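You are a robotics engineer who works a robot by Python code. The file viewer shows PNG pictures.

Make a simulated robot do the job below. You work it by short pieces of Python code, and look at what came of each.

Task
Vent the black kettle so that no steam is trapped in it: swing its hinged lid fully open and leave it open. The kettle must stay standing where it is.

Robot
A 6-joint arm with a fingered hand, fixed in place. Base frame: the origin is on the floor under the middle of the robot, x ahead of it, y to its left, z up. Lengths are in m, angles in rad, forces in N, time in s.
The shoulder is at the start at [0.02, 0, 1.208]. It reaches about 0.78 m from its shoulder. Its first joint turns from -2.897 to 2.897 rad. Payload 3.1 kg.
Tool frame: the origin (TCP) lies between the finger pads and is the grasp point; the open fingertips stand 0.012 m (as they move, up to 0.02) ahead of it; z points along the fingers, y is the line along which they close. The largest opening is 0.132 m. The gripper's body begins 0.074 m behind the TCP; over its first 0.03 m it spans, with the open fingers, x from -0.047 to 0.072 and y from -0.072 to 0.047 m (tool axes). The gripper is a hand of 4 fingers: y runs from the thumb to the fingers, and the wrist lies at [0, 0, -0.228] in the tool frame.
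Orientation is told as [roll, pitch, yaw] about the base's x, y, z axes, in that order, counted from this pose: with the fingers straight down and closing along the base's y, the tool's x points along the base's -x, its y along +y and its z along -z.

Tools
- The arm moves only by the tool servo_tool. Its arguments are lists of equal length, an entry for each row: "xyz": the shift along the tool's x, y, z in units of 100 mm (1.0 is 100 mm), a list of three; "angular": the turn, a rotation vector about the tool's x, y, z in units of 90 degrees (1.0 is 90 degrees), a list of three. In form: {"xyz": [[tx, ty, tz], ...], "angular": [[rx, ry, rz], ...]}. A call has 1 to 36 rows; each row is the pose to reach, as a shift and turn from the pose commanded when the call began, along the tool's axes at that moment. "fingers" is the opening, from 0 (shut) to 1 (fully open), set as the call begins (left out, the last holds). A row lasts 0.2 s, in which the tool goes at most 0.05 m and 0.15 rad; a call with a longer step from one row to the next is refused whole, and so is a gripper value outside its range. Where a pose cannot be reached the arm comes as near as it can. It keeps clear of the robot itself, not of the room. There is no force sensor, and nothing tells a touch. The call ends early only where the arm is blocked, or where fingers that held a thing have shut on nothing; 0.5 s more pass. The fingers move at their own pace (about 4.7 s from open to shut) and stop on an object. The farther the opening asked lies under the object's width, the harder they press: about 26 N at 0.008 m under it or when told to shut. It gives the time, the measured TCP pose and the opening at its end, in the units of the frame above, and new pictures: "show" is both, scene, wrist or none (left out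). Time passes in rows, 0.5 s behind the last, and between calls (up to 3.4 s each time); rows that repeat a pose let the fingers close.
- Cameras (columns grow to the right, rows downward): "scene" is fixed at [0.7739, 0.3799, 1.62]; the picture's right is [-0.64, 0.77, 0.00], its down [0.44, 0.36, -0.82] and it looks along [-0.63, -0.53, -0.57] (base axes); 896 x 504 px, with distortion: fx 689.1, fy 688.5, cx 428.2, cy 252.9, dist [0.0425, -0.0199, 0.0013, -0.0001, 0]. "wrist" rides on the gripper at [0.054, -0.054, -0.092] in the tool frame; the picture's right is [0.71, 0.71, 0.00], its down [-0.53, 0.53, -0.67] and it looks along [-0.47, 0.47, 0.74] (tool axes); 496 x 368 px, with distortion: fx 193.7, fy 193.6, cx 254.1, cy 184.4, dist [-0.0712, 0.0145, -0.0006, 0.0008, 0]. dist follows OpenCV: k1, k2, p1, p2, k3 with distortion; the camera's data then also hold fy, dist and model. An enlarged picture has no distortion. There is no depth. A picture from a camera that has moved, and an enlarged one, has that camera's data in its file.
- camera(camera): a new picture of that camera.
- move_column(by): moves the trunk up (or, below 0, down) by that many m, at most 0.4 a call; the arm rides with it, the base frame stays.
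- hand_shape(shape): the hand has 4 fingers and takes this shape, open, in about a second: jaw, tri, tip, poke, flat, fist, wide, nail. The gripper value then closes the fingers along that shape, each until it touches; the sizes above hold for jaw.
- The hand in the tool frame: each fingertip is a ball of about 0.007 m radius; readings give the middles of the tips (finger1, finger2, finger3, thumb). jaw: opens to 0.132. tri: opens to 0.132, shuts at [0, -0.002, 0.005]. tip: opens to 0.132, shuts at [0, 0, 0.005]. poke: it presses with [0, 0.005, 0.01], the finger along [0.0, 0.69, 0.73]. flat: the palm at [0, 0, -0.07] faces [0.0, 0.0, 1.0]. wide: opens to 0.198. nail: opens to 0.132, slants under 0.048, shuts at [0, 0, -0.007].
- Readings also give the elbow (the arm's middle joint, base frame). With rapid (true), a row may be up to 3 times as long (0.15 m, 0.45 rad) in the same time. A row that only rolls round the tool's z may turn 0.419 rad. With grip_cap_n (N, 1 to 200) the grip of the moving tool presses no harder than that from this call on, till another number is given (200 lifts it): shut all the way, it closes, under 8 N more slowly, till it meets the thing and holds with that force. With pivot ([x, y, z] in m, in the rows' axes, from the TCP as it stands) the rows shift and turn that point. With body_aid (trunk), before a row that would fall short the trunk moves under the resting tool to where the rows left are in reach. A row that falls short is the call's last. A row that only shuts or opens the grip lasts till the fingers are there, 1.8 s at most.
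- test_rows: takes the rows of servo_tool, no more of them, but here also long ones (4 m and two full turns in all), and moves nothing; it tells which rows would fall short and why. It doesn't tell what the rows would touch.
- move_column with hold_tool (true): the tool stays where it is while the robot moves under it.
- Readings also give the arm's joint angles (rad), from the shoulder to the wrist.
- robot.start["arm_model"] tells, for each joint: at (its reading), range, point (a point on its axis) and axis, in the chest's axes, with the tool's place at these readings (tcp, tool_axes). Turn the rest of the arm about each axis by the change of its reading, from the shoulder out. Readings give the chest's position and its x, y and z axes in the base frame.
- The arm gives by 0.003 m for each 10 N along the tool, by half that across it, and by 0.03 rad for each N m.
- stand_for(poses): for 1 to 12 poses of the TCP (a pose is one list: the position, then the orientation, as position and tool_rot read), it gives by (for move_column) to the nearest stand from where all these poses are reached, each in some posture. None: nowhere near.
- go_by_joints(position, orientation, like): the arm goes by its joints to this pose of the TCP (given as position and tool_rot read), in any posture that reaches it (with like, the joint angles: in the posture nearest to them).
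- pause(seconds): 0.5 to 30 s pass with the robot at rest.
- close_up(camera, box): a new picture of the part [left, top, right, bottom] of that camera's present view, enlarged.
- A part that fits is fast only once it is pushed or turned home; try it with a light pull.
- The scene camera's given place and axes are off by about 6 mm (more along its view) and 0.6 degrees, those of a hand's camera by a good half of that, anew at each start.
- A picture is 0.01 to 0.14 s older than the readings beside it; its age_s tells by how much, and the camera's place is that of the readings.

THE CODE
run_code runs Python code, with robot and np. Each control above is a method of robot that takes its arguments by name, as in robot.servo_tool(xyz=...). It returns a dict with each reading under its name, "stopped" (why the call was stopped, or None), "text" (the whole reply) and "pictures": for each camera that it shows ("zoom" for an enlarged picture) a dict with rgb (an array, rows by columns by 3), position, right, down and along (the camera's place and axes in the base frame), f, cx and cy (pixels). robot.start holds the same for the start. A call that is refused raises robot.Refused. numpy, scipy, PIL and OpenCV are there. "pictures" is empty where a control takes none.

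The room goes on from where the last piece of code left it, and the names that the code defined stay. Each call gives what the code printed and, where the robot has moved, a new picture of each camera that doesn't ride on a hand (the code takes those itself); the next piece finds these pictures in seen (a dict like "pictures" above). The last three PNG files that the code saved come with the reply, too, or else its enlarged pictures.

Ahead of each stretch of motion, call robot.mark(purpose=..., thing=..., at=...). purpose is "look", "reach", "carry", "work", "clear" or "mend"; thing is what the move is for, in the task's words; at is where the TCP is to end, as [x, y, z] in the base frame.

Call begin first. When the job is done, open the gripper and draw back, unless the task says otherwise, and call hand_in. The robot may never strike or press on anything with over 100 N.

Request:
begin()

```text
The code runs in /workdir/runs/start0.
time_s: 0.0
position: [0.3219, 0.0314, 1.3169]
tool_rot: [-0.001, -0.001, -0.001]
finger_gap: 0.1319
shape: jaw
fingertips: [[0.0716, -0.0001, 0.005], [0.0005, 0.0718, 0.0047], [-0.0726, 0.0005, 0.005], [0.0005, -0.0734, 0.005]]
joint angles: [-0.101, 0.014, 0.0, 1.445, 0.0, 1.682, -1.47]
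elbow: [0.0558, 0.0054, 1.4815]
trunk travel left (down, up): [-0.332, 0.053]
chest position: [0.001, 0.0002, 1.2084]
chest axes: [[1.0, 0.0004, -0.0007], [-0.0004, 1.0, -0.0008], [0.0007, 0.0008, 1.0]]
at 0 s; pictures: scene
```

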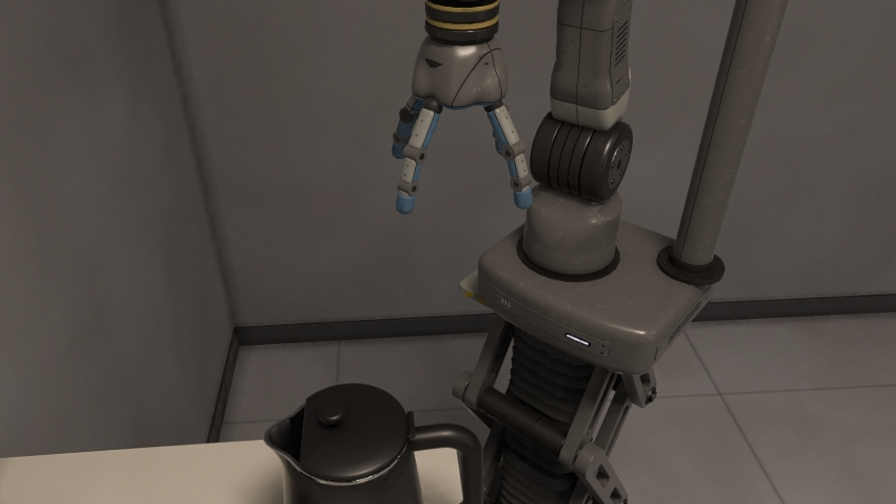

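```python
from PIL import Image
print(robot.start.keys())
print(robot.start['arm_model'])
w=robot.camera(camera='wrist')
p=w['pictures']['wrist']
print({k:v for k,v in p.items() if k!='rgb'})
Image.fromarray(p['rgb']).resize((992,736),Image.LANCZOS).save('w0.png')
W0=p
z=robot.close_up(camera='scene',box=[250,360,506,504])
p=z['pictures']['zoom'];Z0=p
print({k:v for k,v in p.items() if k!='rgb'},p['rgb'].shape)
Image.fromarray(p['rgb']).save('z0.png')
S0=robot.start['pictures']['scene']
print({k:v for k,v in S0.items() if k!='rgb'})
```

```text
dict_keys(['stopped', 'text', 'time_s', 'position', 'tool_rot', 'finger_gap', 'shape', 'fingertips', 'joint angles', 'elbow', 'trunk travel left (down, up)', 'chest position', 'chest axes', 'pictures', 'arm_model'])
{'at': [-0.10193, 0.01379, 0.0, 1.44566, 0.0, 1.68197, -1.46922], 'range': [[-2.86234, 2.86234], [-1.46608, 2.05949], [0.0, 0.0], [0.03491, 2.56563], [-2.86234, 2.86234], [-2.00713, 2.00713], [-3.00197, 3.00197]], 'point': [[0.0193, -0.0008, -0.1504], [0.0192, -0.001, 0.0007], [0.0202, -0.0009, 0.0831], [0.0562, 0.0026, 0.2749], [0.1379, 0.011, 0.318], [0.3197, 0.0295, 0.3385], [0.3197, 0.0296, 0.2685]], 'axis': [[0.0007, 0.0008, -1.0], [-0.1018, 0.9948, 0.0007], [0.0, 0.0, 0.0], [-0.1018, 0.9948, 0.0007], [0.9886, 0.101, 0.1118], [-0.1018, 0.9948, 0.0007], [0.0007, 0.0007, -1.0]], 'slides': [False, False, False, False, False, False, False], 'tcp': [0.3198, 0.0297, 0.1107], 'tool_axes': [[-1.0, -0.0004, -0.0008], [-0.0004, 1.0, 0.0007], [0.0007, 0.0007, -1.0]]}
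{'position': array([ 0.2677, -0.0229,  1.4088]), 'right': array([-0.7077,  0.7065,  0.002 ]), 'down': array([0.5268, 0.5259, 0.6678]), 'along': array([ 0.4708,  0.4737, -0.7443]), 'f': 193.7, 'cx': 254.1, 'cy': 184.4, 'fy': 193.6, 'dist': array([-0.0712,  0.0145, -0.0006,  0.0008,  0.    ]), 'model': 'radial', 'age_s': 0.044}
{'position': array([0.7739, 0.3799, 1.62  ]), 'right': array([-0.6423,  0.7665,  0.    ]), 'down': array([ 0.4355,  0.365 , -0.8229]), 'along': array([-0.6307, -0.5285, -0.5682]), 'f': 2419.9, 'cx': 623.1, 'cy': -372.8, 'age_s': 0.062} (506, 896, 3)
{'position': array([0.7739, 0.3799, 1.62  ]), 'right': array([-0.6423,  0.7665,  0.    ]), 'down': array([ 0.4355,  0.365 , -0.8229]), 'along': array([-0.6307, -0.5285, -0.5682]), 'f': 689.1, 'cx': 428.2, 'cy': 252.9, 'fy': 688.5, 'dist': array([ 0.0425, -0.0199,  0.0013, -0.0001,  0.    ]), 'model': 'radial', 'age_s': 0.062}
at 0 s; pictures: w0.png, z0.png
```

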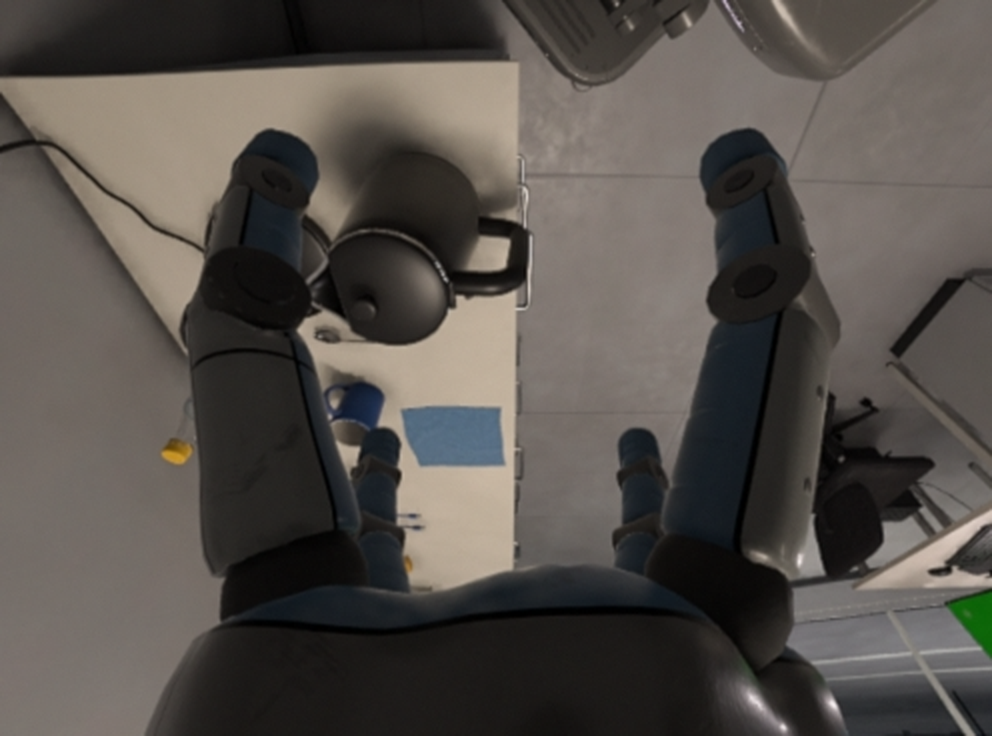

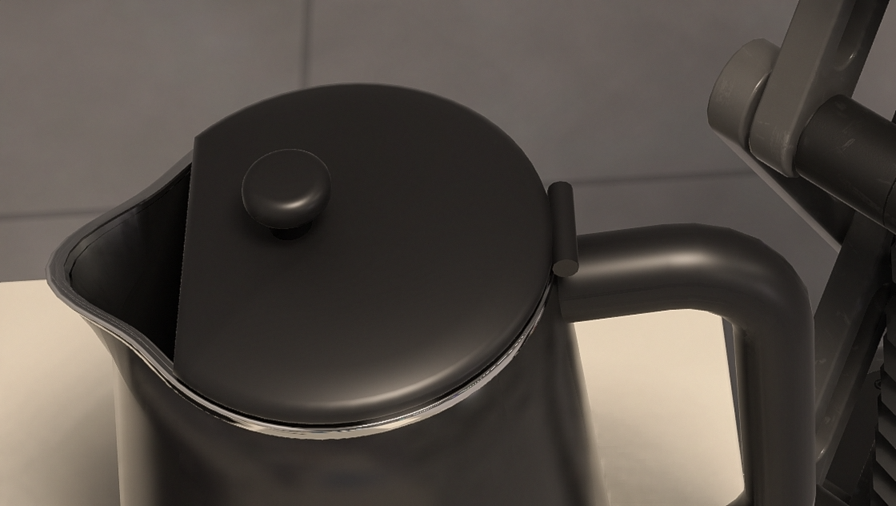

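```python
z=robot.close_up(camera='wrist',box=[130,60,290,180])
p=z['pictures']['zoom'];ZW=p
print({k:v for k,v in p.items() if k!='rgb'},p['rgb'].shape)
def gam(a,g=0.6): return (255*(a/255.)**g).astype(np.uint8)
im=Image.fromarray(gam(p['rgb'])); im.resize((im.width*2,im.height*2),Image.LANCZOS).save('zw.png')
z=robot.close_up(camera='scene',box=[280,372,440,492])
p=z['pictures']['zoom'];Z1=p
print({k:v for k,v in p.items() if k!='rgb'},p['rgb'].shape)
im=Image.fromarray(gam(p['rgb'])); im.resize((im.width*2,im.height*2),Image.LANCZOS).save('z1.png')
```

```text
{'position': array([ 0.2677, -0.0229,  1.4088]), 'right': array([-0.7077,  0.7065,  0.002 ]), 'down': array([0.5268, 0.5259, 0.6678]), 'along': array([ 0.4708,  0.4737, -0.7443]), 'f': 562.7, 'cx': 385.0, 'cy': 381.5, 'age_s': 0.044} (369, 496, 3)
{'position': array([0.7739, 0.3799, 1.62  ]), 'right': array([-0.6423,  0.7665,  0.    ]), 'down': array([ 0.4355,  0.365 , -0.8229]), 'along': array([-0.6307, -0.5285, -0.5682]), 'f': 2925.0, 'cx': 736.3, 'cy': -503.9, 'age_s': 0.062} (506, 896, 3)
at 0 s; pictures: zw.png, z1.png
```

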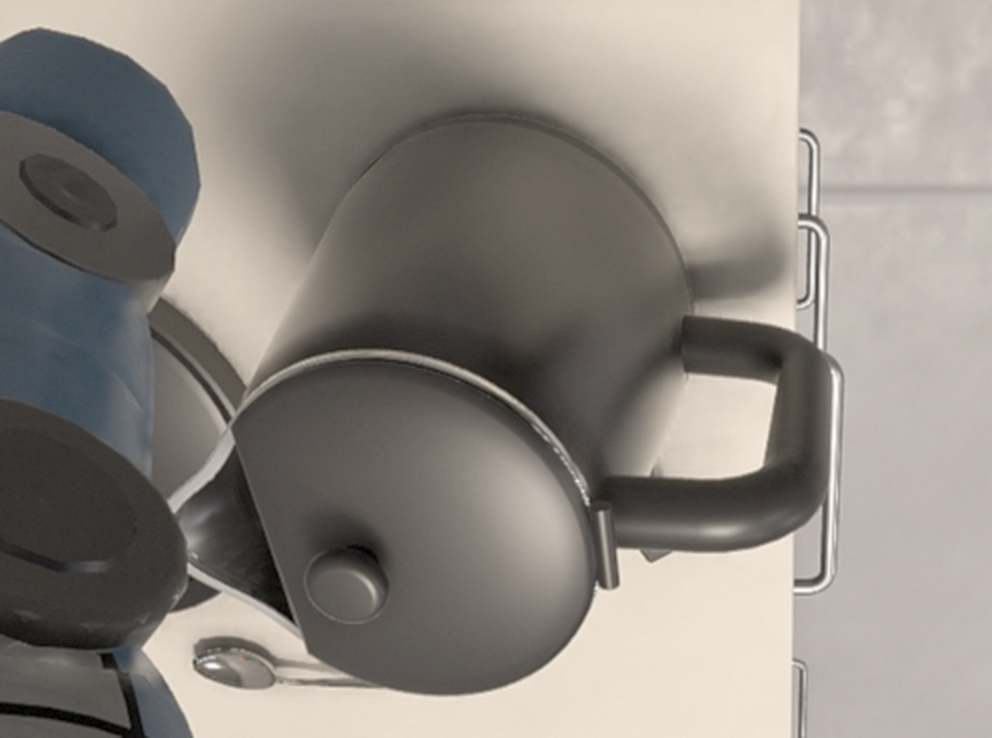

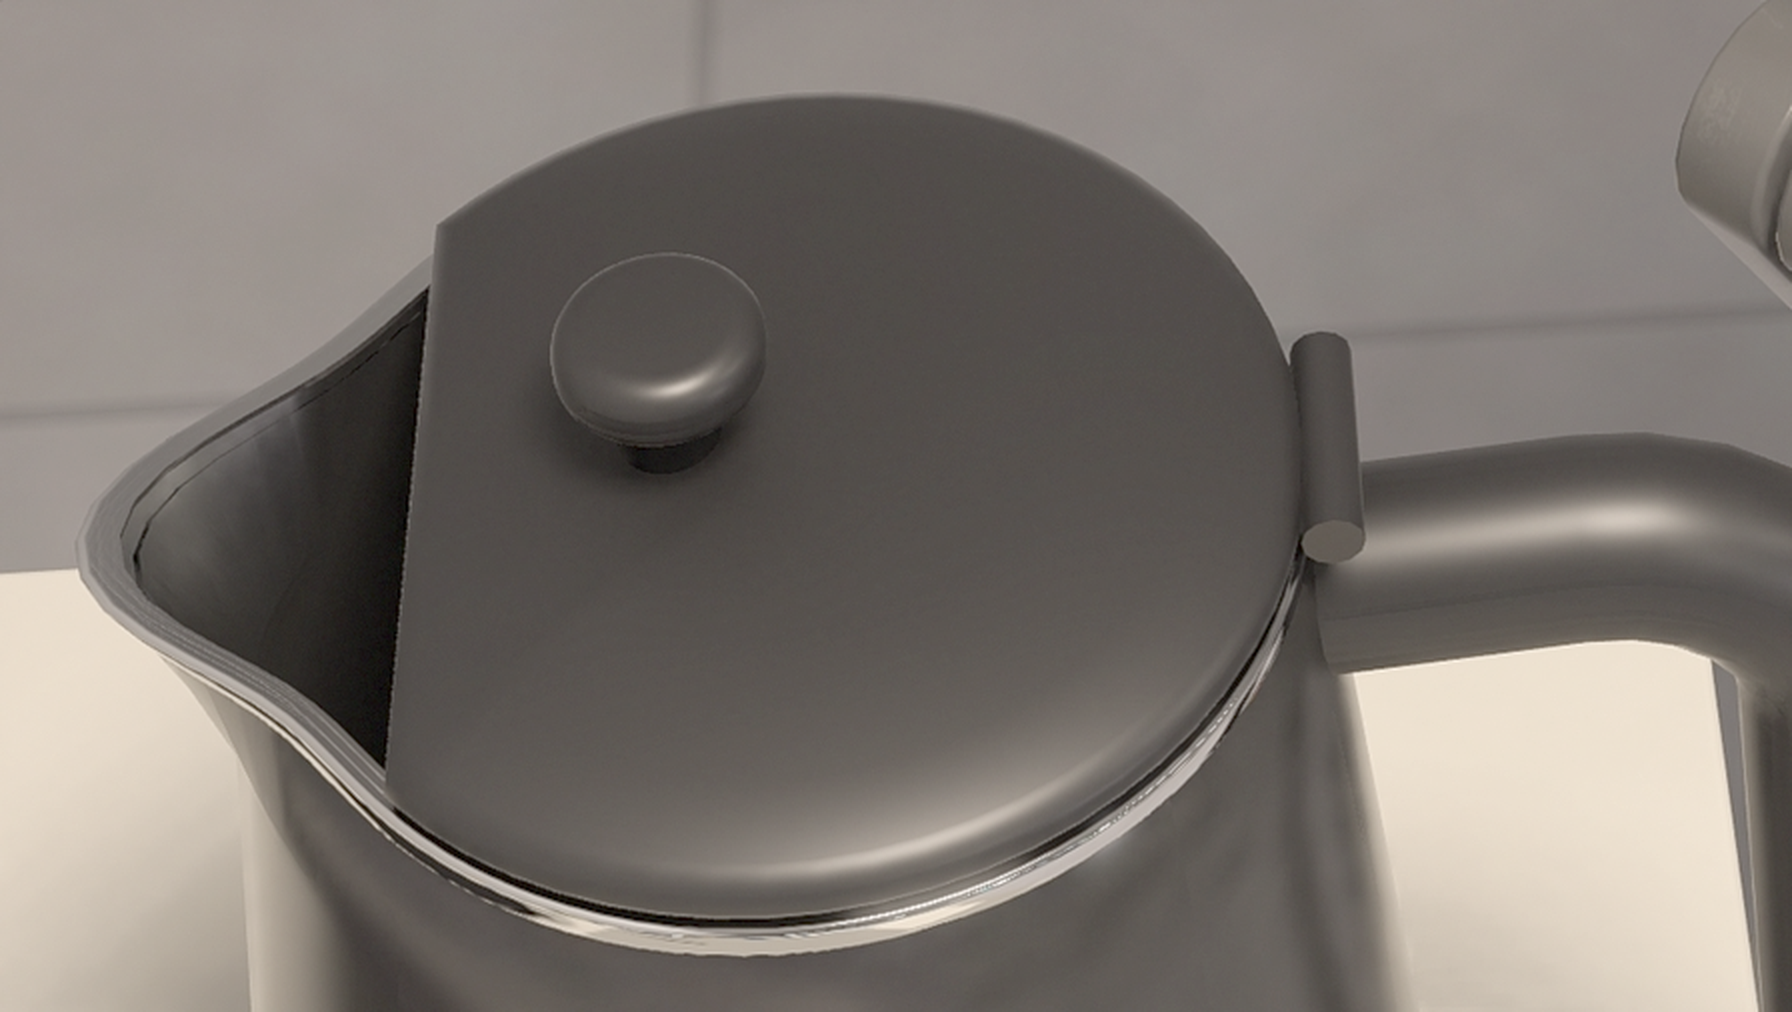

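```python
def ray(p,u,v):
    d=p['along']+p['right']*(u-p['cx'])/p['f']+p['down']*(v-p['cy'])/p['f']
    return np.array(p['position']),d/np.linalg.norm(d)
def tri(rs):
    A=np.zeros((3,3));b=np.zeros(3)
    for o,d in rs:
        M=np.eye(3)-np.outer(d,d);A+=M;b+=M@o
    x=np.linalg.solve(A,b)
    return x,[round(float(np.linalg.norm(np.cross(x-o,d))),4) for o,d in rs]
def proj(p,X):
    q=np.array(X)-p['position'];z=q@p['along']
    return np.array([p['cx']+p['f']*(q@p['right'])/z,p['cy']+p['f']*(q@p['down'])/z])
pts={'knob':((657,328),(343,589)),'hN':((1333,541),(611,585)),'hF':((1320,352),(601,506)),'cF':((440,228),(234,425)),'cN':((387,790),(308,650))}
P={}
for k,(a,b) in pts.items():
    P[k],e=tri([ray(Z1,a[0]/2,a[1]/2),ray(ZW,b[0]/2,b[1]/2)]);print(k,P[k].round(4),e)
print(np.linalg.norm(P['hN']-P['hF']),P['hN']-P['hF'],P['cN']-P['cF'])
d=np.linalg.norm(P['knob']-Z1['position']);print(d, (P['knob']-Z1['position'])@Z1['along']*107/2925)
print((P['knob']-ZW['position'])@ZW['along']*42/562.7)
```

```text
knob [0.486  0.019  1.1267] [0.0007, 0.0007]
hN [0.4439 0.0825 1.1011] [0.0003, 0.0003]
hF [0.4239 0.0625 1.1011] [0.0007, 0.0007]
cF [ 0.4776 -0.0293  1.1029] [0.0003, 0.0003]
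cN [0.5355 0.0269 1.1015] [0.0003, 0.0003]
0.028273687082789392 [1.99953028e-02 1.99897093e-02 2.77230544e-05] [ 0.05793309  0.05618411 -0.00138397]
0.6756714070635684 0.02387471593656829
0.024824562453473142
at 0 s; pictures: none, as the robot has not moved
```

```python
from scipy.spatial.transform import Rotation as Rot, Slerp
K,e=tri([ray(Z1,658/2,350/2),ray(ZW,346/2,585/2)]);print(K,e)
def onz(p,u,v,z):
    o,d=ray(p,u,v);return o+d*(z-o[2])/d[2]
H=(P['hN']+P['hF'])/2
a=np.array([1,0.98,0]);a/=np.linalg.norm(a)
U=np.array([a[1],-a[0],0]);Zv=np.array([0,0,1.])
def loc(X): return np.array([(X-H)@U,(X-H)@a,X[2]-H[2]]).round(4)
print('knob',loc(K),'spout',loc(onz(Z1,78/2,550/2,1.10)),'handle',loc(onz(ZW,828/2,480/2,1.075)))
R0=np.diag([-1.,1,-1])
def Rof(rpy): return Rot.from_euler('xyz',rpy).as_matrix()@R0
def rpy(R): return Rot.from_matrix(R@R0).as_euler('xyz')
Rv=np.column_stack([-U,a,-Zv]);print(np.linalg.det(Rv))
def Rh(deg): return Rot.from_rotvec(-a*np.radians(deg)).as_matrix()
print(Rh(90)@U)
cmd=[np.array(robot.start['position']),Rof(robot.start['tool_rot'])]
def rows(poses):
    p0,Rc=cmd
    return dict(xyz=[(Rc.T@(p-p0)*10).tolist() for p,R in poses],angular=[(Rot.from_matrix(Rc.T@R).as_rotvec()/(np.pi/2)).tolist() for p,R in poses])
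def swing(th,phi,G,tipz=0.005):
    R=Rh(phi)@Rv
    return H+Rh(th)@(G-H)-R[:,2]*tipz,R
ps=[swing(t,-15+t*0.55,K) for t in range(0,125,10)]
pre=(ps[0][0]-ps[0][1][:,2]*0.045,ps[0][1])
print(robot.test_rows(**rows([pre]+ps))['text'])
for p,R in ps: print(p.round(3),rpy(R).round(2),loc(p+R@[0.096,0,-0.01]),loc(p+R@[-0.096,0,-0.01]))
```

```text
[0.48639947 0.0193101  1.12370334] [0.0007, 0.0007]
knob [0.0747 0.0002 0.0226] spout [ 0.1409  0.0035 -0.0011] handle [-0.0697 -0.0098 -0.0261]
0.9999999999999999
[ 1.14221400e-16 -1.54955727e-16  1.00000000e+00]
every row is in reach
fingertips at the last pose, as now bent (base frame): [[0.361, 0.145, 1.099], [0.444, 0.163, 1.155], [0.425, 0.081, 1.211], [0.341, 0.062, 1.155]]
[0.487 0.018 1.129] [ 0.    0.26 -0.8 ] [-0.0141  0.0002  0.0619] [0.1713 0.0002 0.0123]
[0.483 0.022 1.141] [-0.    0.17 -0.8 ] [-0.0226  0.0002  0.0659] [0.1668 0.0002 0.0342]
[0.478 0.028 1.153] [ 0.    0.07 -0.8 ] [-0.0322  0.0002  0.0685] [0.1593 0.0002 0.0551]
[0.471 0.035 1.163] [ 0.   -0.03 -0.8 ] [-0.043   0.0002  0.0694] [0.149  0.0002 0.0745]
[0.464 0.043 1.171] [ 0.   -0.12 -0.8 ] [-0.0544  0.0002  0.0685] [0.1362 0.0002 0.0919]
[0.455 0.052 1.178] [ 0.   -0.22 -0.8 ] [-0.0663  0.0002  0.0656] [0.1212 0.0002 0.1072]
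[0.445 0.061 1.182] [-0.   -0.31 -0.8 ] [-0.0782  0.0002  0.0606] [0.1044 0.0002 0.1199]
[0.436 0.071 1.184] [ 0.   -0.41 -0.8 ] [-0.0897  0.0002  0.0534] [0.0864 0.0002 0.13  ]
[0.426 0.081 1.183] [ 0.   -0.51 -0.8 ] [-0.1005  0.0002  0.0441] [0.0674 0.0002 0.1372]
[0.416 0.091 1.18 ] [-0.  -0.6 -0.8] [-0.1102  0.0002  0.0327] [0.048  0.0002 0.1415]
[0.407 0.1   1.175] [-0.  -0.7 -0.8] [-0.1184  0.0002  0.0194] [0.0287 0.0002 0.1429]
[0.399 0.109 1.167] [ 0.   -0.79 -0.8 ] [-0.1248  0.0002  0.0045] [0.0098 0.0002 0.1415]
[0.392 0.116 1.158] [-0.   -0.89 -0.8 ] [-0.129   0.0002 -0.0118] [-0.0082  0.0002  0.1374]
at 0 s; pictures: scene
```

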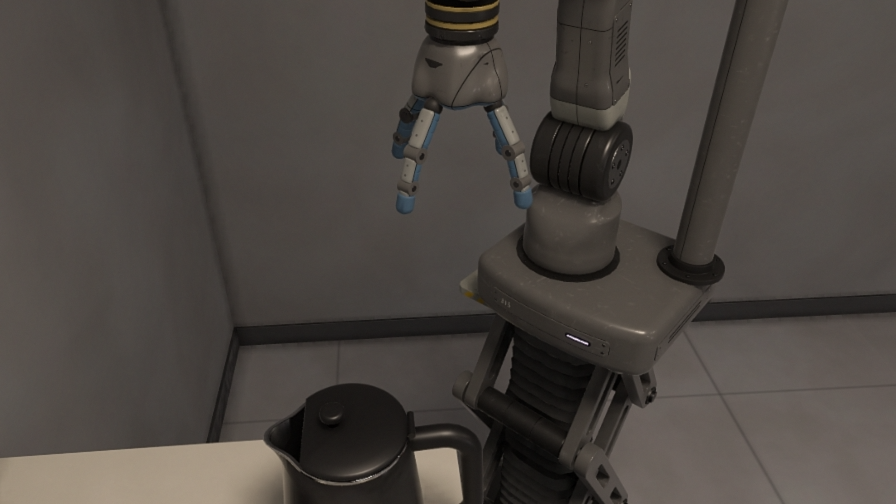

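```python
print('wall',loc(onz(W0,92,177,0.89)))
def go(poses,**kw):
    r=robot.servo_tool(**rows(poses),**kw)
    cmd[0],cmd[1]=poses[-1]
    print(r['text']);print('stopped',r['stopped'],'cmd',cmd[0].round(4),rpy(cmd[1]).round(3))
    return r
def line(p1,R1,n,start=None,ease=True):
    p0,Ra=start if start is not None else cmd
    s=Slerp([0,1],Rot.from_matrix([Ra,R1]))
    ts=np.arange(1,n+1)/n
    if ease: ts=ts*ts*(3-2*ts)
    return [(p0+(p1-p0)*t,s(t).as_matrix()) for t in ts]
robot.mark(purpose='reach',thing='knob of the black kettle lid',at=ps[0][0].tolist())
r=robot.hand_shape(shape='tip');print(r['fingertips'])
pre=(ps[0][0]-ps[0][1][:,2]*0.04,ps[0][1])
r=go(line(*pre,14),fingers=0.38,show='both')
W1=r['pictures']['wrist']
Image.fromarray(gam(W1['rgb'])).resize((992,736),Image.LANCZOS).save('w1.png')
```

```text
wall [ 0.5088  0.2506 -0.2111]
[[0.095, 0.0, -0.0083], [0.0005, 0.0718, 0.0047], [-0.0947, -0.0002, -0.0083], [0.0005, -0.0734, 0.005]]
time_s: 4.9
position: [0.4931, 0.0116, 1.1695]
tool_rot: [-0.001, 0.264, -0.794]
finger_gap: 0.0496
shape: tip
fingertips: [[0.0936, -0.0009, -0.0084], [-0.0003, 0.0323, 0.0048], [-0.0941, 0.0003, -0.0077], [0.0002, -0.0322, 0.0046]]
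joint angles: [0.063, 0.993, 0.0, 0.476, 0.183, 1.866, -0.803]
elbow: [0.2649, -0.0181, 1.3315]
joints allow a turn about the tool's z of: [3.665, -2.094]
trunk travel left (down, up): [-0.332, 0.053]
chest position: [0.003, 0.0013, 1.2059]
chest axes: [[1.0, 0.0, -0.0015], [0.0, 1.0, -0.0007], [0.0015, 0.0007, 1.0]]
stopped None cmd [0.4946 0.011  1.1672] [ 0.     0.262 -0.795]
at 5 s; pictures: scene, w1.png
```

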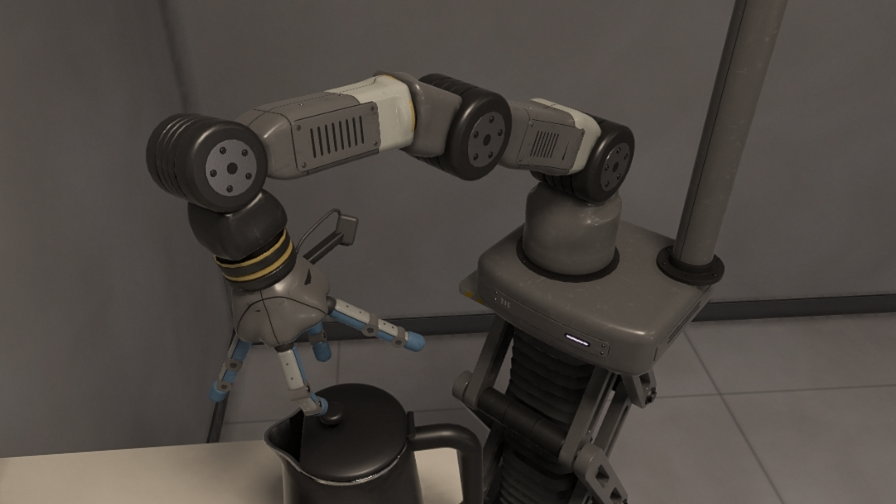

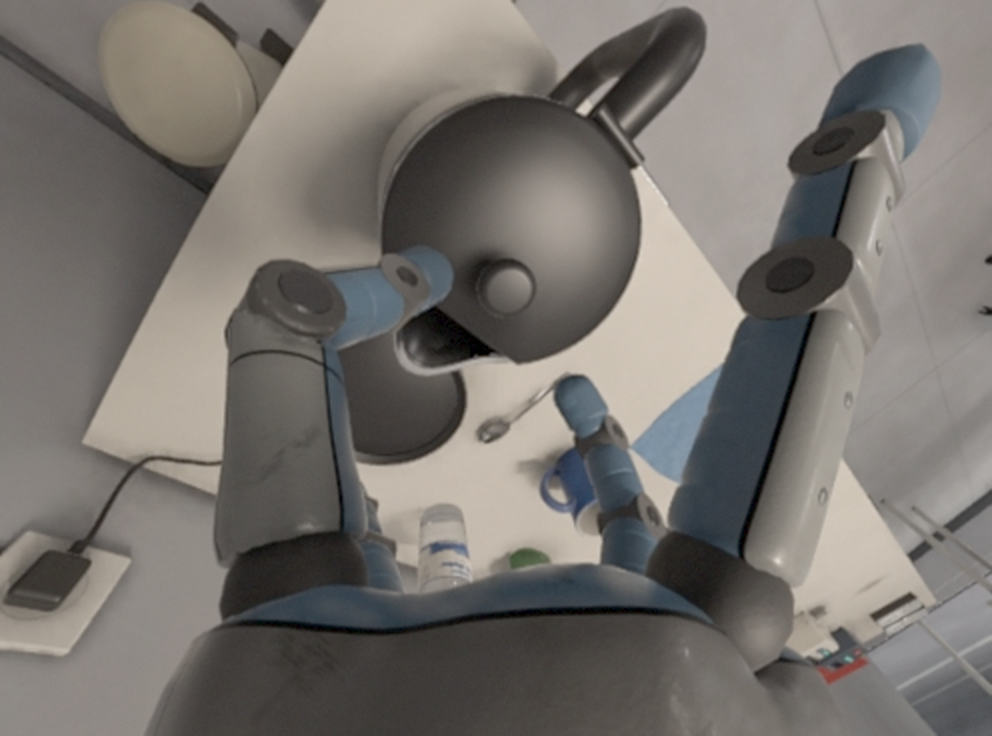

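```python
r1=r
z=robot.close_up(camera='wrist',box=[160,40,380,205]);ZW2=z['pictures']['zoom']
im=Image.fromarray(gam(ZW2['rgb'])); im=im.resize((im.width*3,im.height*3),Image.LANCZOS)
from PIL import ImageDraw
def tips(r): return [np.array(r['position'])+Rof(r['tool_rot'])@np.array(t) for t in r['fingertips']]
def mark(im,p,Xs,s,rad=None,col='red'):
    d=ImageDraw.Draw(im)
    for X in Xs:
        u,v=proj(p,X)*s
        q=3 if rad is None else rad*p['f']*s/((X-p['position'])@p['along'])
        d.ellipse([u-q,v-q,u+q,v+q],outline=col)
mark(im,ZW2,list(P.values())+[K],3);mark(im,ZW2,tips(r),3,0.007,'yellow');im.save('a.png')
z=robot.close_up(camera='scene',box=[230,325,480,490]);Z2=z['pictures']['zoom']
im=Image.fromarray(gam(Z2['rgb'])); im=im.resize((im.width*2,im.height*2),Image.LANCZOS)
mark(im,Z2,list(P.values())+[K],2);mark(im,Z2,tips(r),2,0.007,'yellow');im.save('b.png')
print(z['text'])
```

```text
3.08 times; it has an f, cx and cy of its own
at 5 s; pictures: a.png, b.png
```

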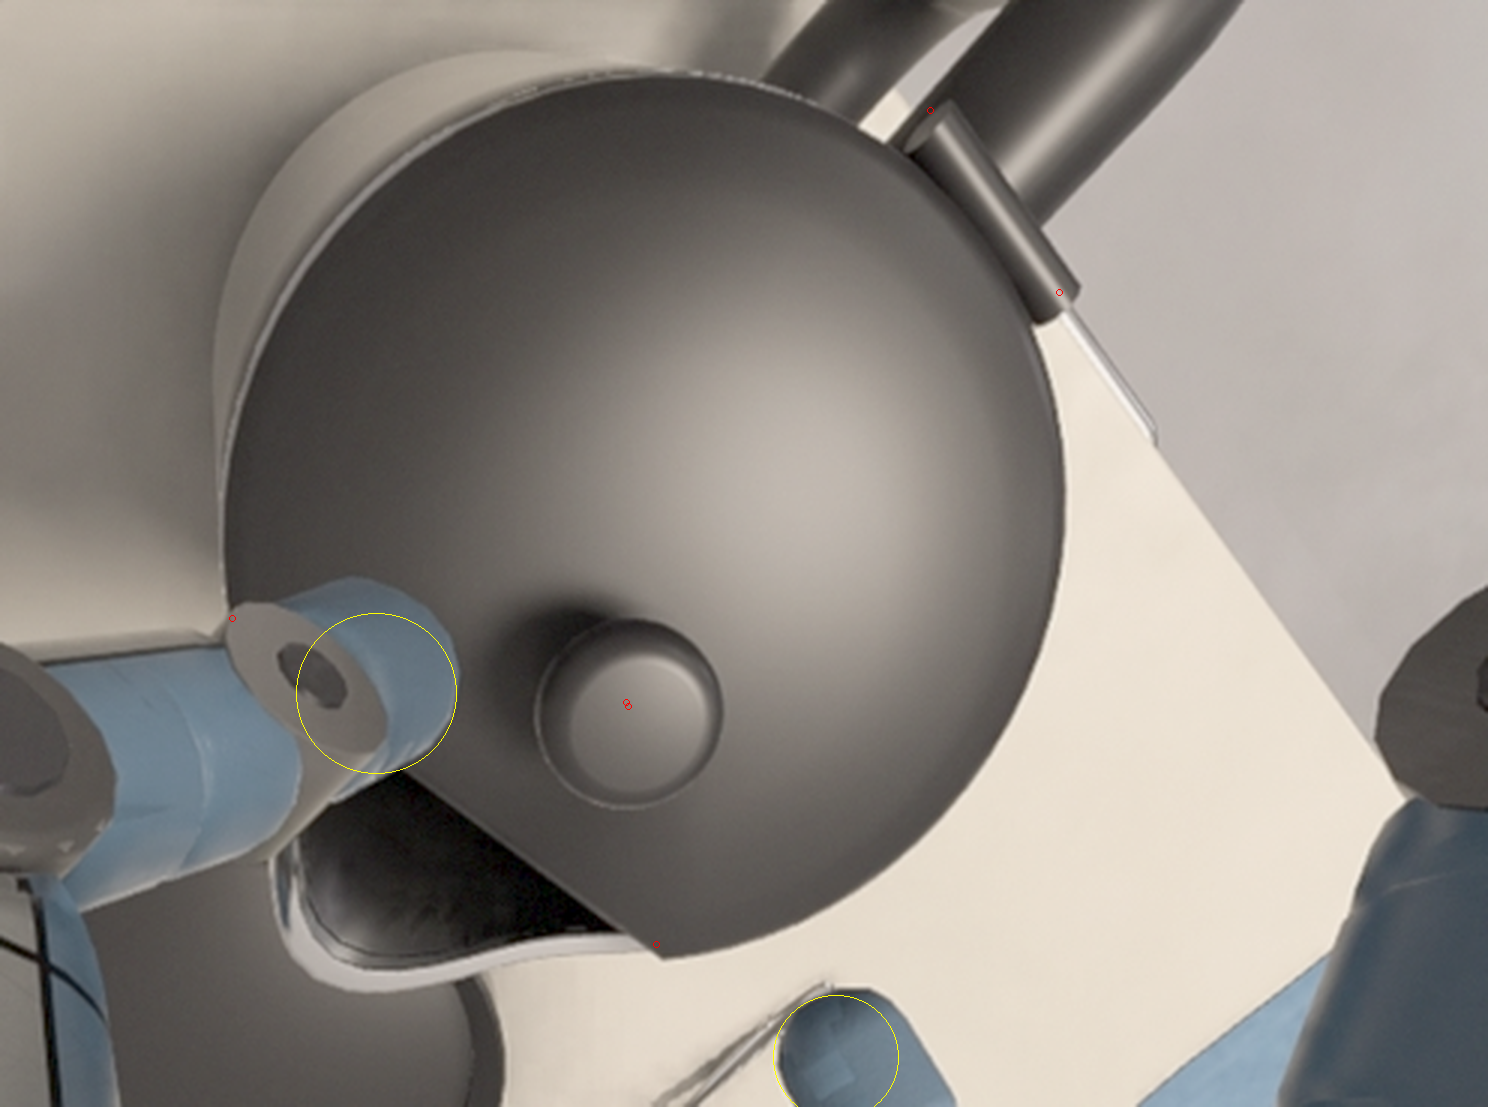

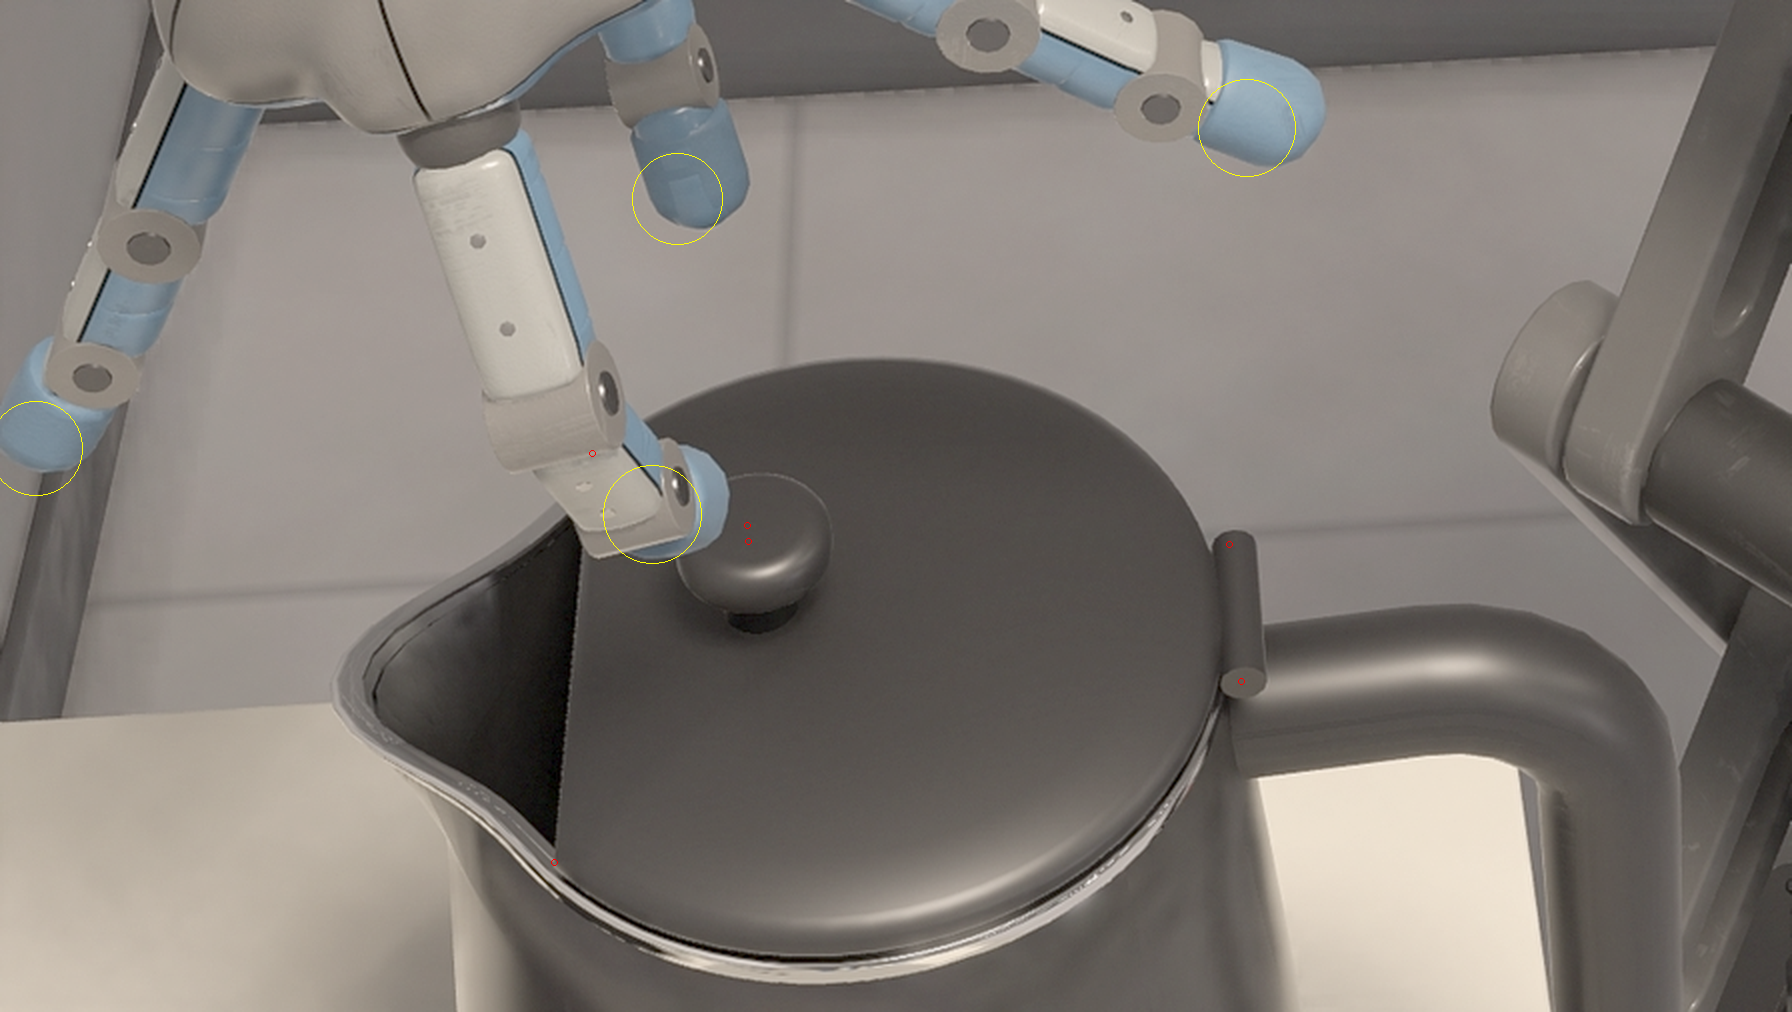

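```python
from scipy.optimize import least_squares
def adj(p,e):
    B=np.column_stack([p['right'],p['down'],p['along']])
    B2=B@Rot.from_rotvec(e[3:]).as_matrix()
    q=dict(p);q['position']=np.array(p['position'])+B@e[:3];q['right'],q['down'],q['along']=B2.T
    return q
names=['K','hN','hF','cN','cF']
obs=[('K',Z1,0,(658/2,350/2),1.5),('K',ZW,1,(173,292.5),1),('K',ZW2,1,(629/3,714/3),1.5),
('hN',Z1,0,(1333/2,541/2),1.5),('hN',ZW,1,(611/2,585/2),1),('hN',ZW2,1,(1058/3,303/3),2),
('hF',Z1,0,(660,176),2),('hF',ZW,1,(300.5,253),1),('hF',ZW2,1,(929/3,127/3),2),
('cN',Z1,0,(387/2,790/2),5),('cN',ZW,1,(154,325),1.5),('cN',ZW2,1,(663/3,958/3),2),
('cF',Z1,0,(220,114),4),('cF',ZW,1,(117,212.5),2)]
T1=tips(r1)
tobs=[(T1[0],Z2,0,(635,53.5),3),(T1[3],Z2,0,(348,89),3),(T1[2],Z2,0,(25,210),3),(T1[1],Z2,0,(337.5,248.5),3),(T1[3],ZW2,1,(367/3,678/3),4),(T1[1],ZW2,1,(846/3,1056/3),3)]
def res(x):
    E=[x[:6],x[6:12]];X=dict(zip(names,x[12:].reshape(-1,3)))
    o=[x[:3]/0.005,x[3:6]/0.008,x[6:9]/0.0025,x[9:12]/0.005]
    for n,p,c,uv,s in obs:o.append((proj(adj(p,E[c]),X[n])-uv)/s)
    for Xp,p,c,uv,s in tobs:o.append((proj(adj(p,E[c]),Xp)-uv)/s)
    o.append([(X['hN'][2]-X['hF'][2])/0.0002])
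    return np.concatenate(o)
P['K']=K
s=least_squares(res,np.concatenate([np.zeros(12)]+[P[n] for n in names]),x_scale=0.001)
print(s.cost,s.x[:12].round(4));Q=dict(zip(names,s.x[12:].reshape(-1,3)))
sd=np.sqrt(np.diag(np.linalg.inv(s.jac.T@s.jac)))[12:].reshape(-1,3)
for n,d in zip(names,sd):print(n,Q[n].round(4),loc(Q[n]),d.round(4))
print(res(s.x).round(1))
ES,EW=s.x[:6],s.x[6:12]
for d in (Q['hN']-Q['hF'],Q['cN']-Q['cF'],Q['K']-(Q['hN']+Q['hF'])/2):print(np.degrees(np.arctan2(d[1],d[0])),np.linalg.norm(d))
pw=adj(ZW2,EW);print('knob dia',187/3/pw['f']*((Q['K']-pw['position'])@pw['along']))
```

```text
3.7402138118579544 [-0.0028  0.0011  0.0004 -0.0027 -0.0009 -0.0045  0.      0.0004  0.0022
  0.0001 -0.0037 -0.001 ]
K [0.4896 0.0193 1.1215] [0.0769 0.0025 0.0204] [0.0005 0.0006 0.0008]
hN [0.4469 0.0822 1.0991] [ 0.0021  0.016  -0.002 ] [0.0007 0.0007 0.0009]
hF [0.427  0.0624 1.0991] [ 0.0023 -0.0121 -0.002 ] [0.0007 0.0007 0.0009]
cN [0.5391 0.0271 1.0998] [ 0.106   0.0433 -0.0013] [0.0009 0.0008 0.0013]
cF [ 0.481  -0.0295  1.1003] [ 0.1058 -0.0378 -0.0008] [0.001  0.001  0.0015]
[-0.6  0.2  0.1 -0.3 -0.1 -0.6  0.   0.2  0.9  0.  -0.7 -0.2 -0.4 -0.1
  0.6 -0.1  0.1 -0.   0.6  0.  -0.8 -0.3 -0.   0.3 -0.1  0.  -0.2  0.1
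  0.2 -0.2 -0.1  0.   0.   0.5 -0.3 -0.4  0.   0.  -0.   0.  -0.4  0.3
  0.1 -0.   0.7  0.6 -0.6 -0.7  0.7  0.5 -0.3 -0.   0. ]
44.878311427465896 0.0280950867501426
44.261398790482936 0.08113712334595459
-45.16295148278897 0.07796828779720907
knob dia 0.02388940764496855
at 5 s; pictures: none, as the robot has not moved
```

```python
H=(Q['hN']+Q['hF'])/2;K=Q['K']
a=np.array([np.cos(np.radians(44.7)),np.sin(np.radians(44.7)),0]);U=np.array([a[1],-a[0],0])
Rv=np.column_stack([-U,a,-Zv])
G=K-[0,0,0.0015]
cmd[0]=np.array(r1['position']);cmd[1]=Rof(r1['tool_rot'])
g=swing(0,-15,G)
robot.mark(purpose='reach',thing='knob of the black kettle lid',at=g[0].tolist())
r=go(line(*g,6))
def look(r,extra=[],wbox=[160,80,380,245],sbox=[230,300,530,500]):
    zw=adj(robot.close_up(camera='wrist',box=wbox)['pictures']['zoom'],EW)
    im=Image.fromarray(gam(zw['rgb'])); im=im.resize((im.width*2,im.height*2),Image.LANCZOS)
    mark(im,zw,[Q['hN'],Q['hF']]+extra,2);mark(im,zw,tips(r)[1::2],2,0.007,'yellow');im.save('a.png')
    zs=adj(robot.close_up(camera='scene',box=sbox)['pictures']['zoom'],ES)
    im=Image.fromarray(gam(zs['rgb'])); im=im.resize((im.width*2,im.height*2),Image.LANCZOS)
    mark(im,zs,[Q['hN'],Q['hF']]+extra,2);mark(im,zs,tips(r),2,0.007,'yellow');im.save('b.png')
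    return zw,zs
def lidpts(th): return [H+Rh(th)@(Q[n]-H) for n in ('K','cN','cF')]
print([loc(t) for t in tips(r)],loc(G))
_=look(r,lidpts(0))
```

```text
time_s: 6.4
position: [0.492, 0.0165, 1.1238]
tool_rot: [-0.001, 0.266, -0.794]
finger_gap: 0.0496
shape: tip
fingertips: [[0.0936, -0.0009, -0.0084], [-0.0003, 0.0323, 0.0048], [-0.0941, 0.0003, -0.0077], [0.0002, -0.0322, 0.0046]]
joint angles: [0.052, 0.92, 0.0, 0.787, 0.178, 1.63, -0.836]
elbow: [0.259, -0.01, 1.3491]
joints allow a turn about the tool's z of: [3.84, -2.094]
trunk travel left (down, up): [-0.332, 0.053]
chest position: [0.0031, 0.0013, 1.2059]
chest axes: [[1.0, 0.0, -0.0016], [0.0, 1.0, -0.0007], [0.0016, 0.0007, 1.0]]
stopped None cmd [0.4905 0.0184 1.1248] [-0.     0.262 -0.791]
[array([-0.0097, -0.0007,  0.0574]), array([0.0775, 0.0322, 0.02  ]), array([ 1.712e-01, -1.000e-04,  7.400e-03]), array([ 0.0769, -0.0323,  0.0204])] [0.0747 0.0002 0.0209]
at 6 s; pictures: scene, a.png, b.png
```

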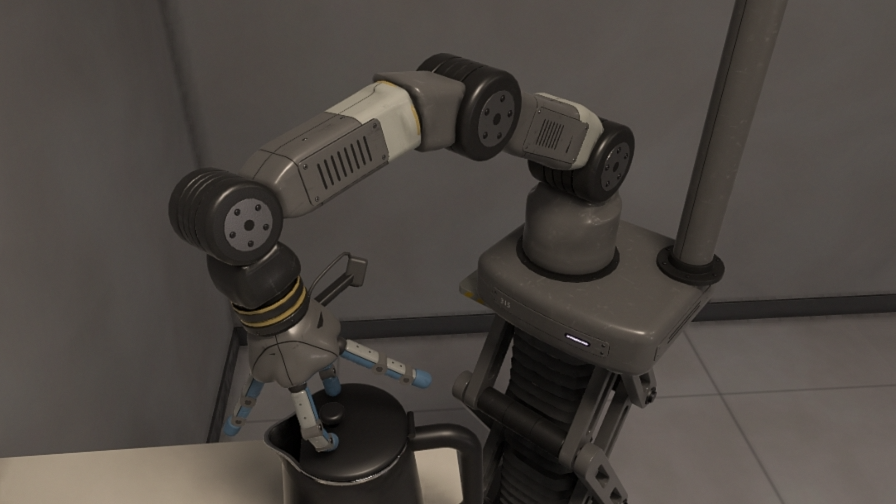

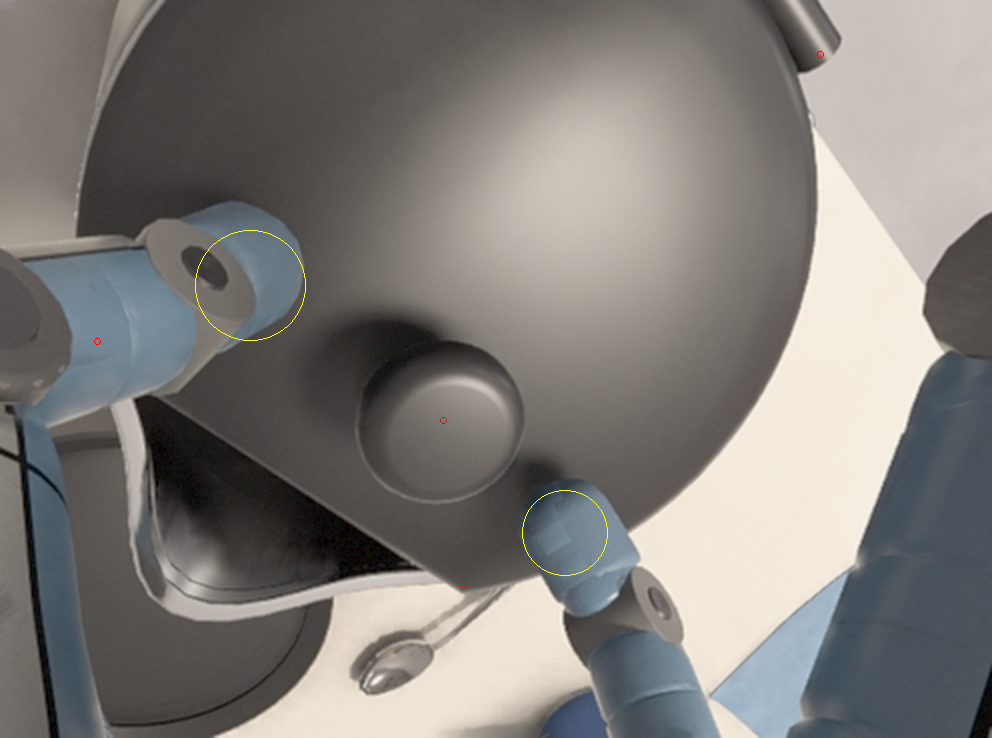

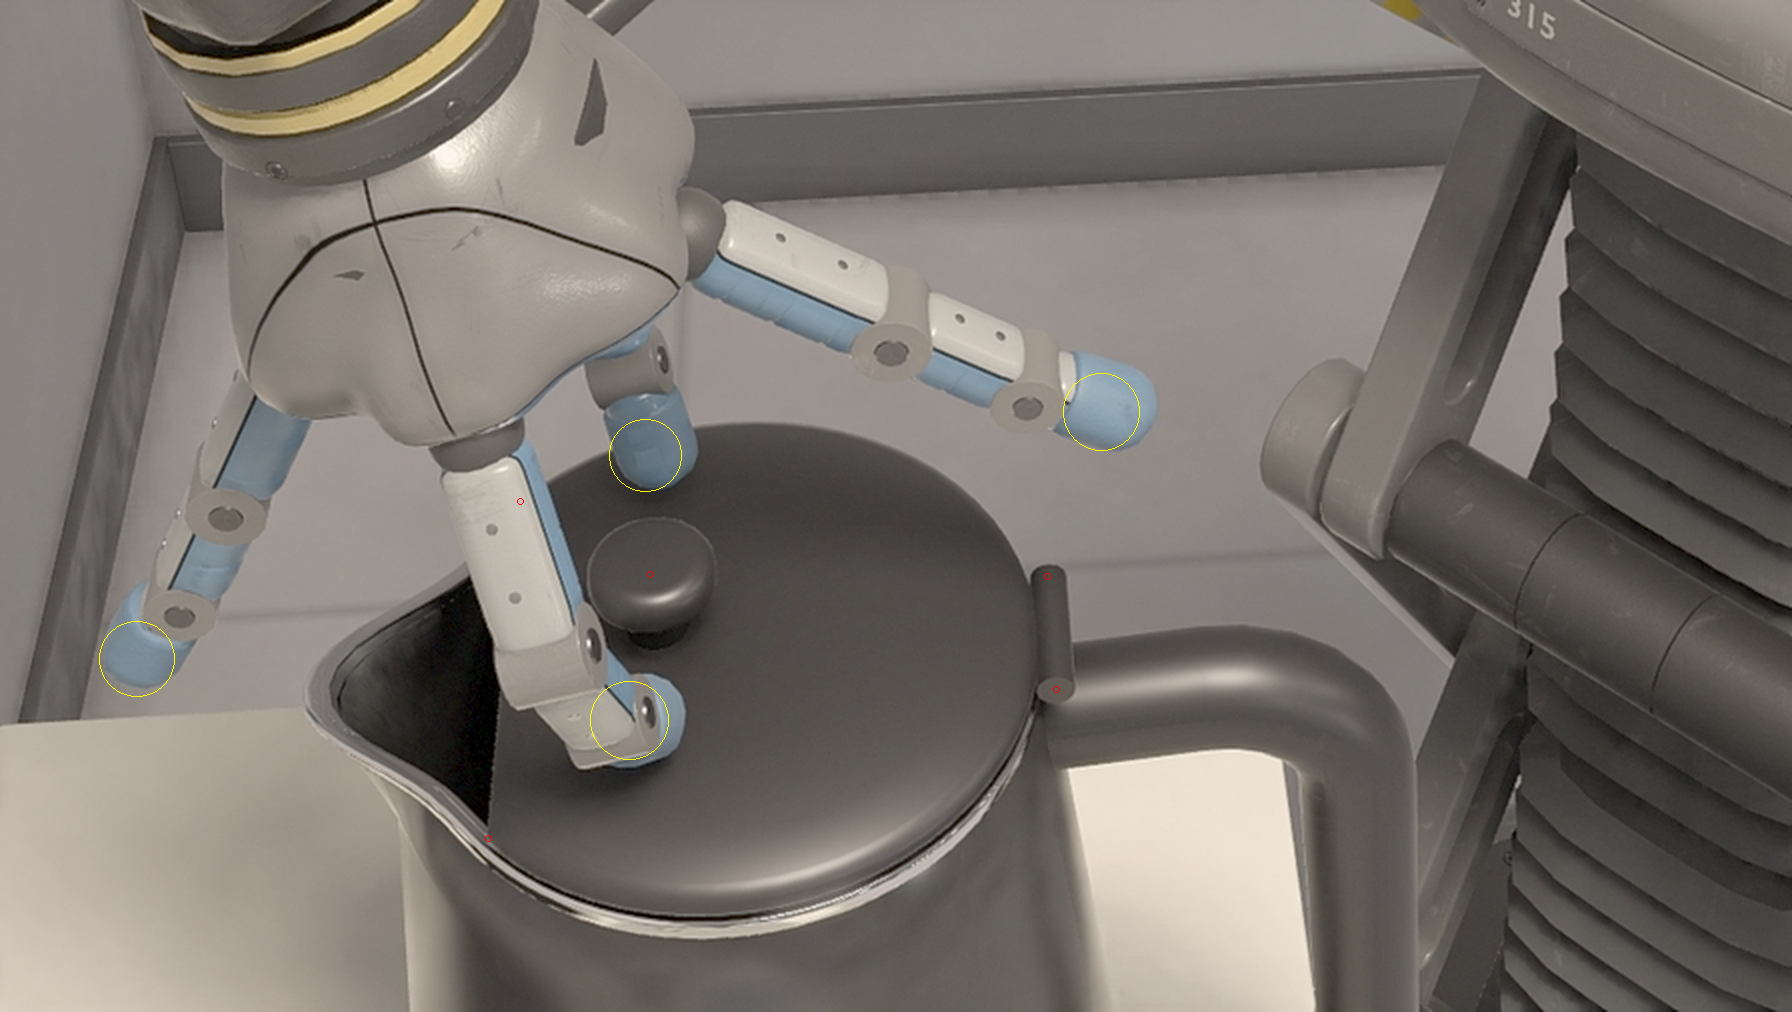

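```python
cmd[0]=cmd[0]+U*0.0013
r=go([g]*5,fingers=0.0,grip_cap_n=10)
print([loc(t) for t in tips(r)],loc(G))
_=look(r,lidpts(0))
```

```text
time_s: 7.9
position: [0.4901, 0.0176, 1.1237]
tool_rot: [-0.003, 0.266, -0.794]
finger_gap: 0.0146
shape: tip
fingertips: [[0.0936, -0.0001, -0.0067], [0.0, 0.018, 0.0064], [-0.0933, 0.0004, -0.0066], [0.0001, -0.0136, 0.0059]]
joint angles: [0.051, 0.909, 0.0, 0.806, 0.178, 1.621, -0.836]
elbow: [0.2587, -0.0111, 1.3495]
joints allow a turn about the tool's z of: [3.84, -2.094]
trunk travel left (down, up): [-0.332, 0.053]
chest position: [0.003, 0.0013, 1.2059]
chest axes: [[1.0, 0.0, -0.0015], [0.0, 1.0, -0.0007], [0.0015, 0.0007, 1.0]]
stopped None cmd [0.4905 0.0184 1.1248] [-0.     0.262 -0.791]
[array([-0.0123, -0.0005,  0.0557]), array([0.0747, 0.0173, 0.0184]), array([ 0.168 , -0.0006,  0.0064]), array([ 0.0746, -0.0143,  0.019 ])] [0.0747 0.0002 0.0209]
at 8 s; pictures: scene, a.png, b.png
```

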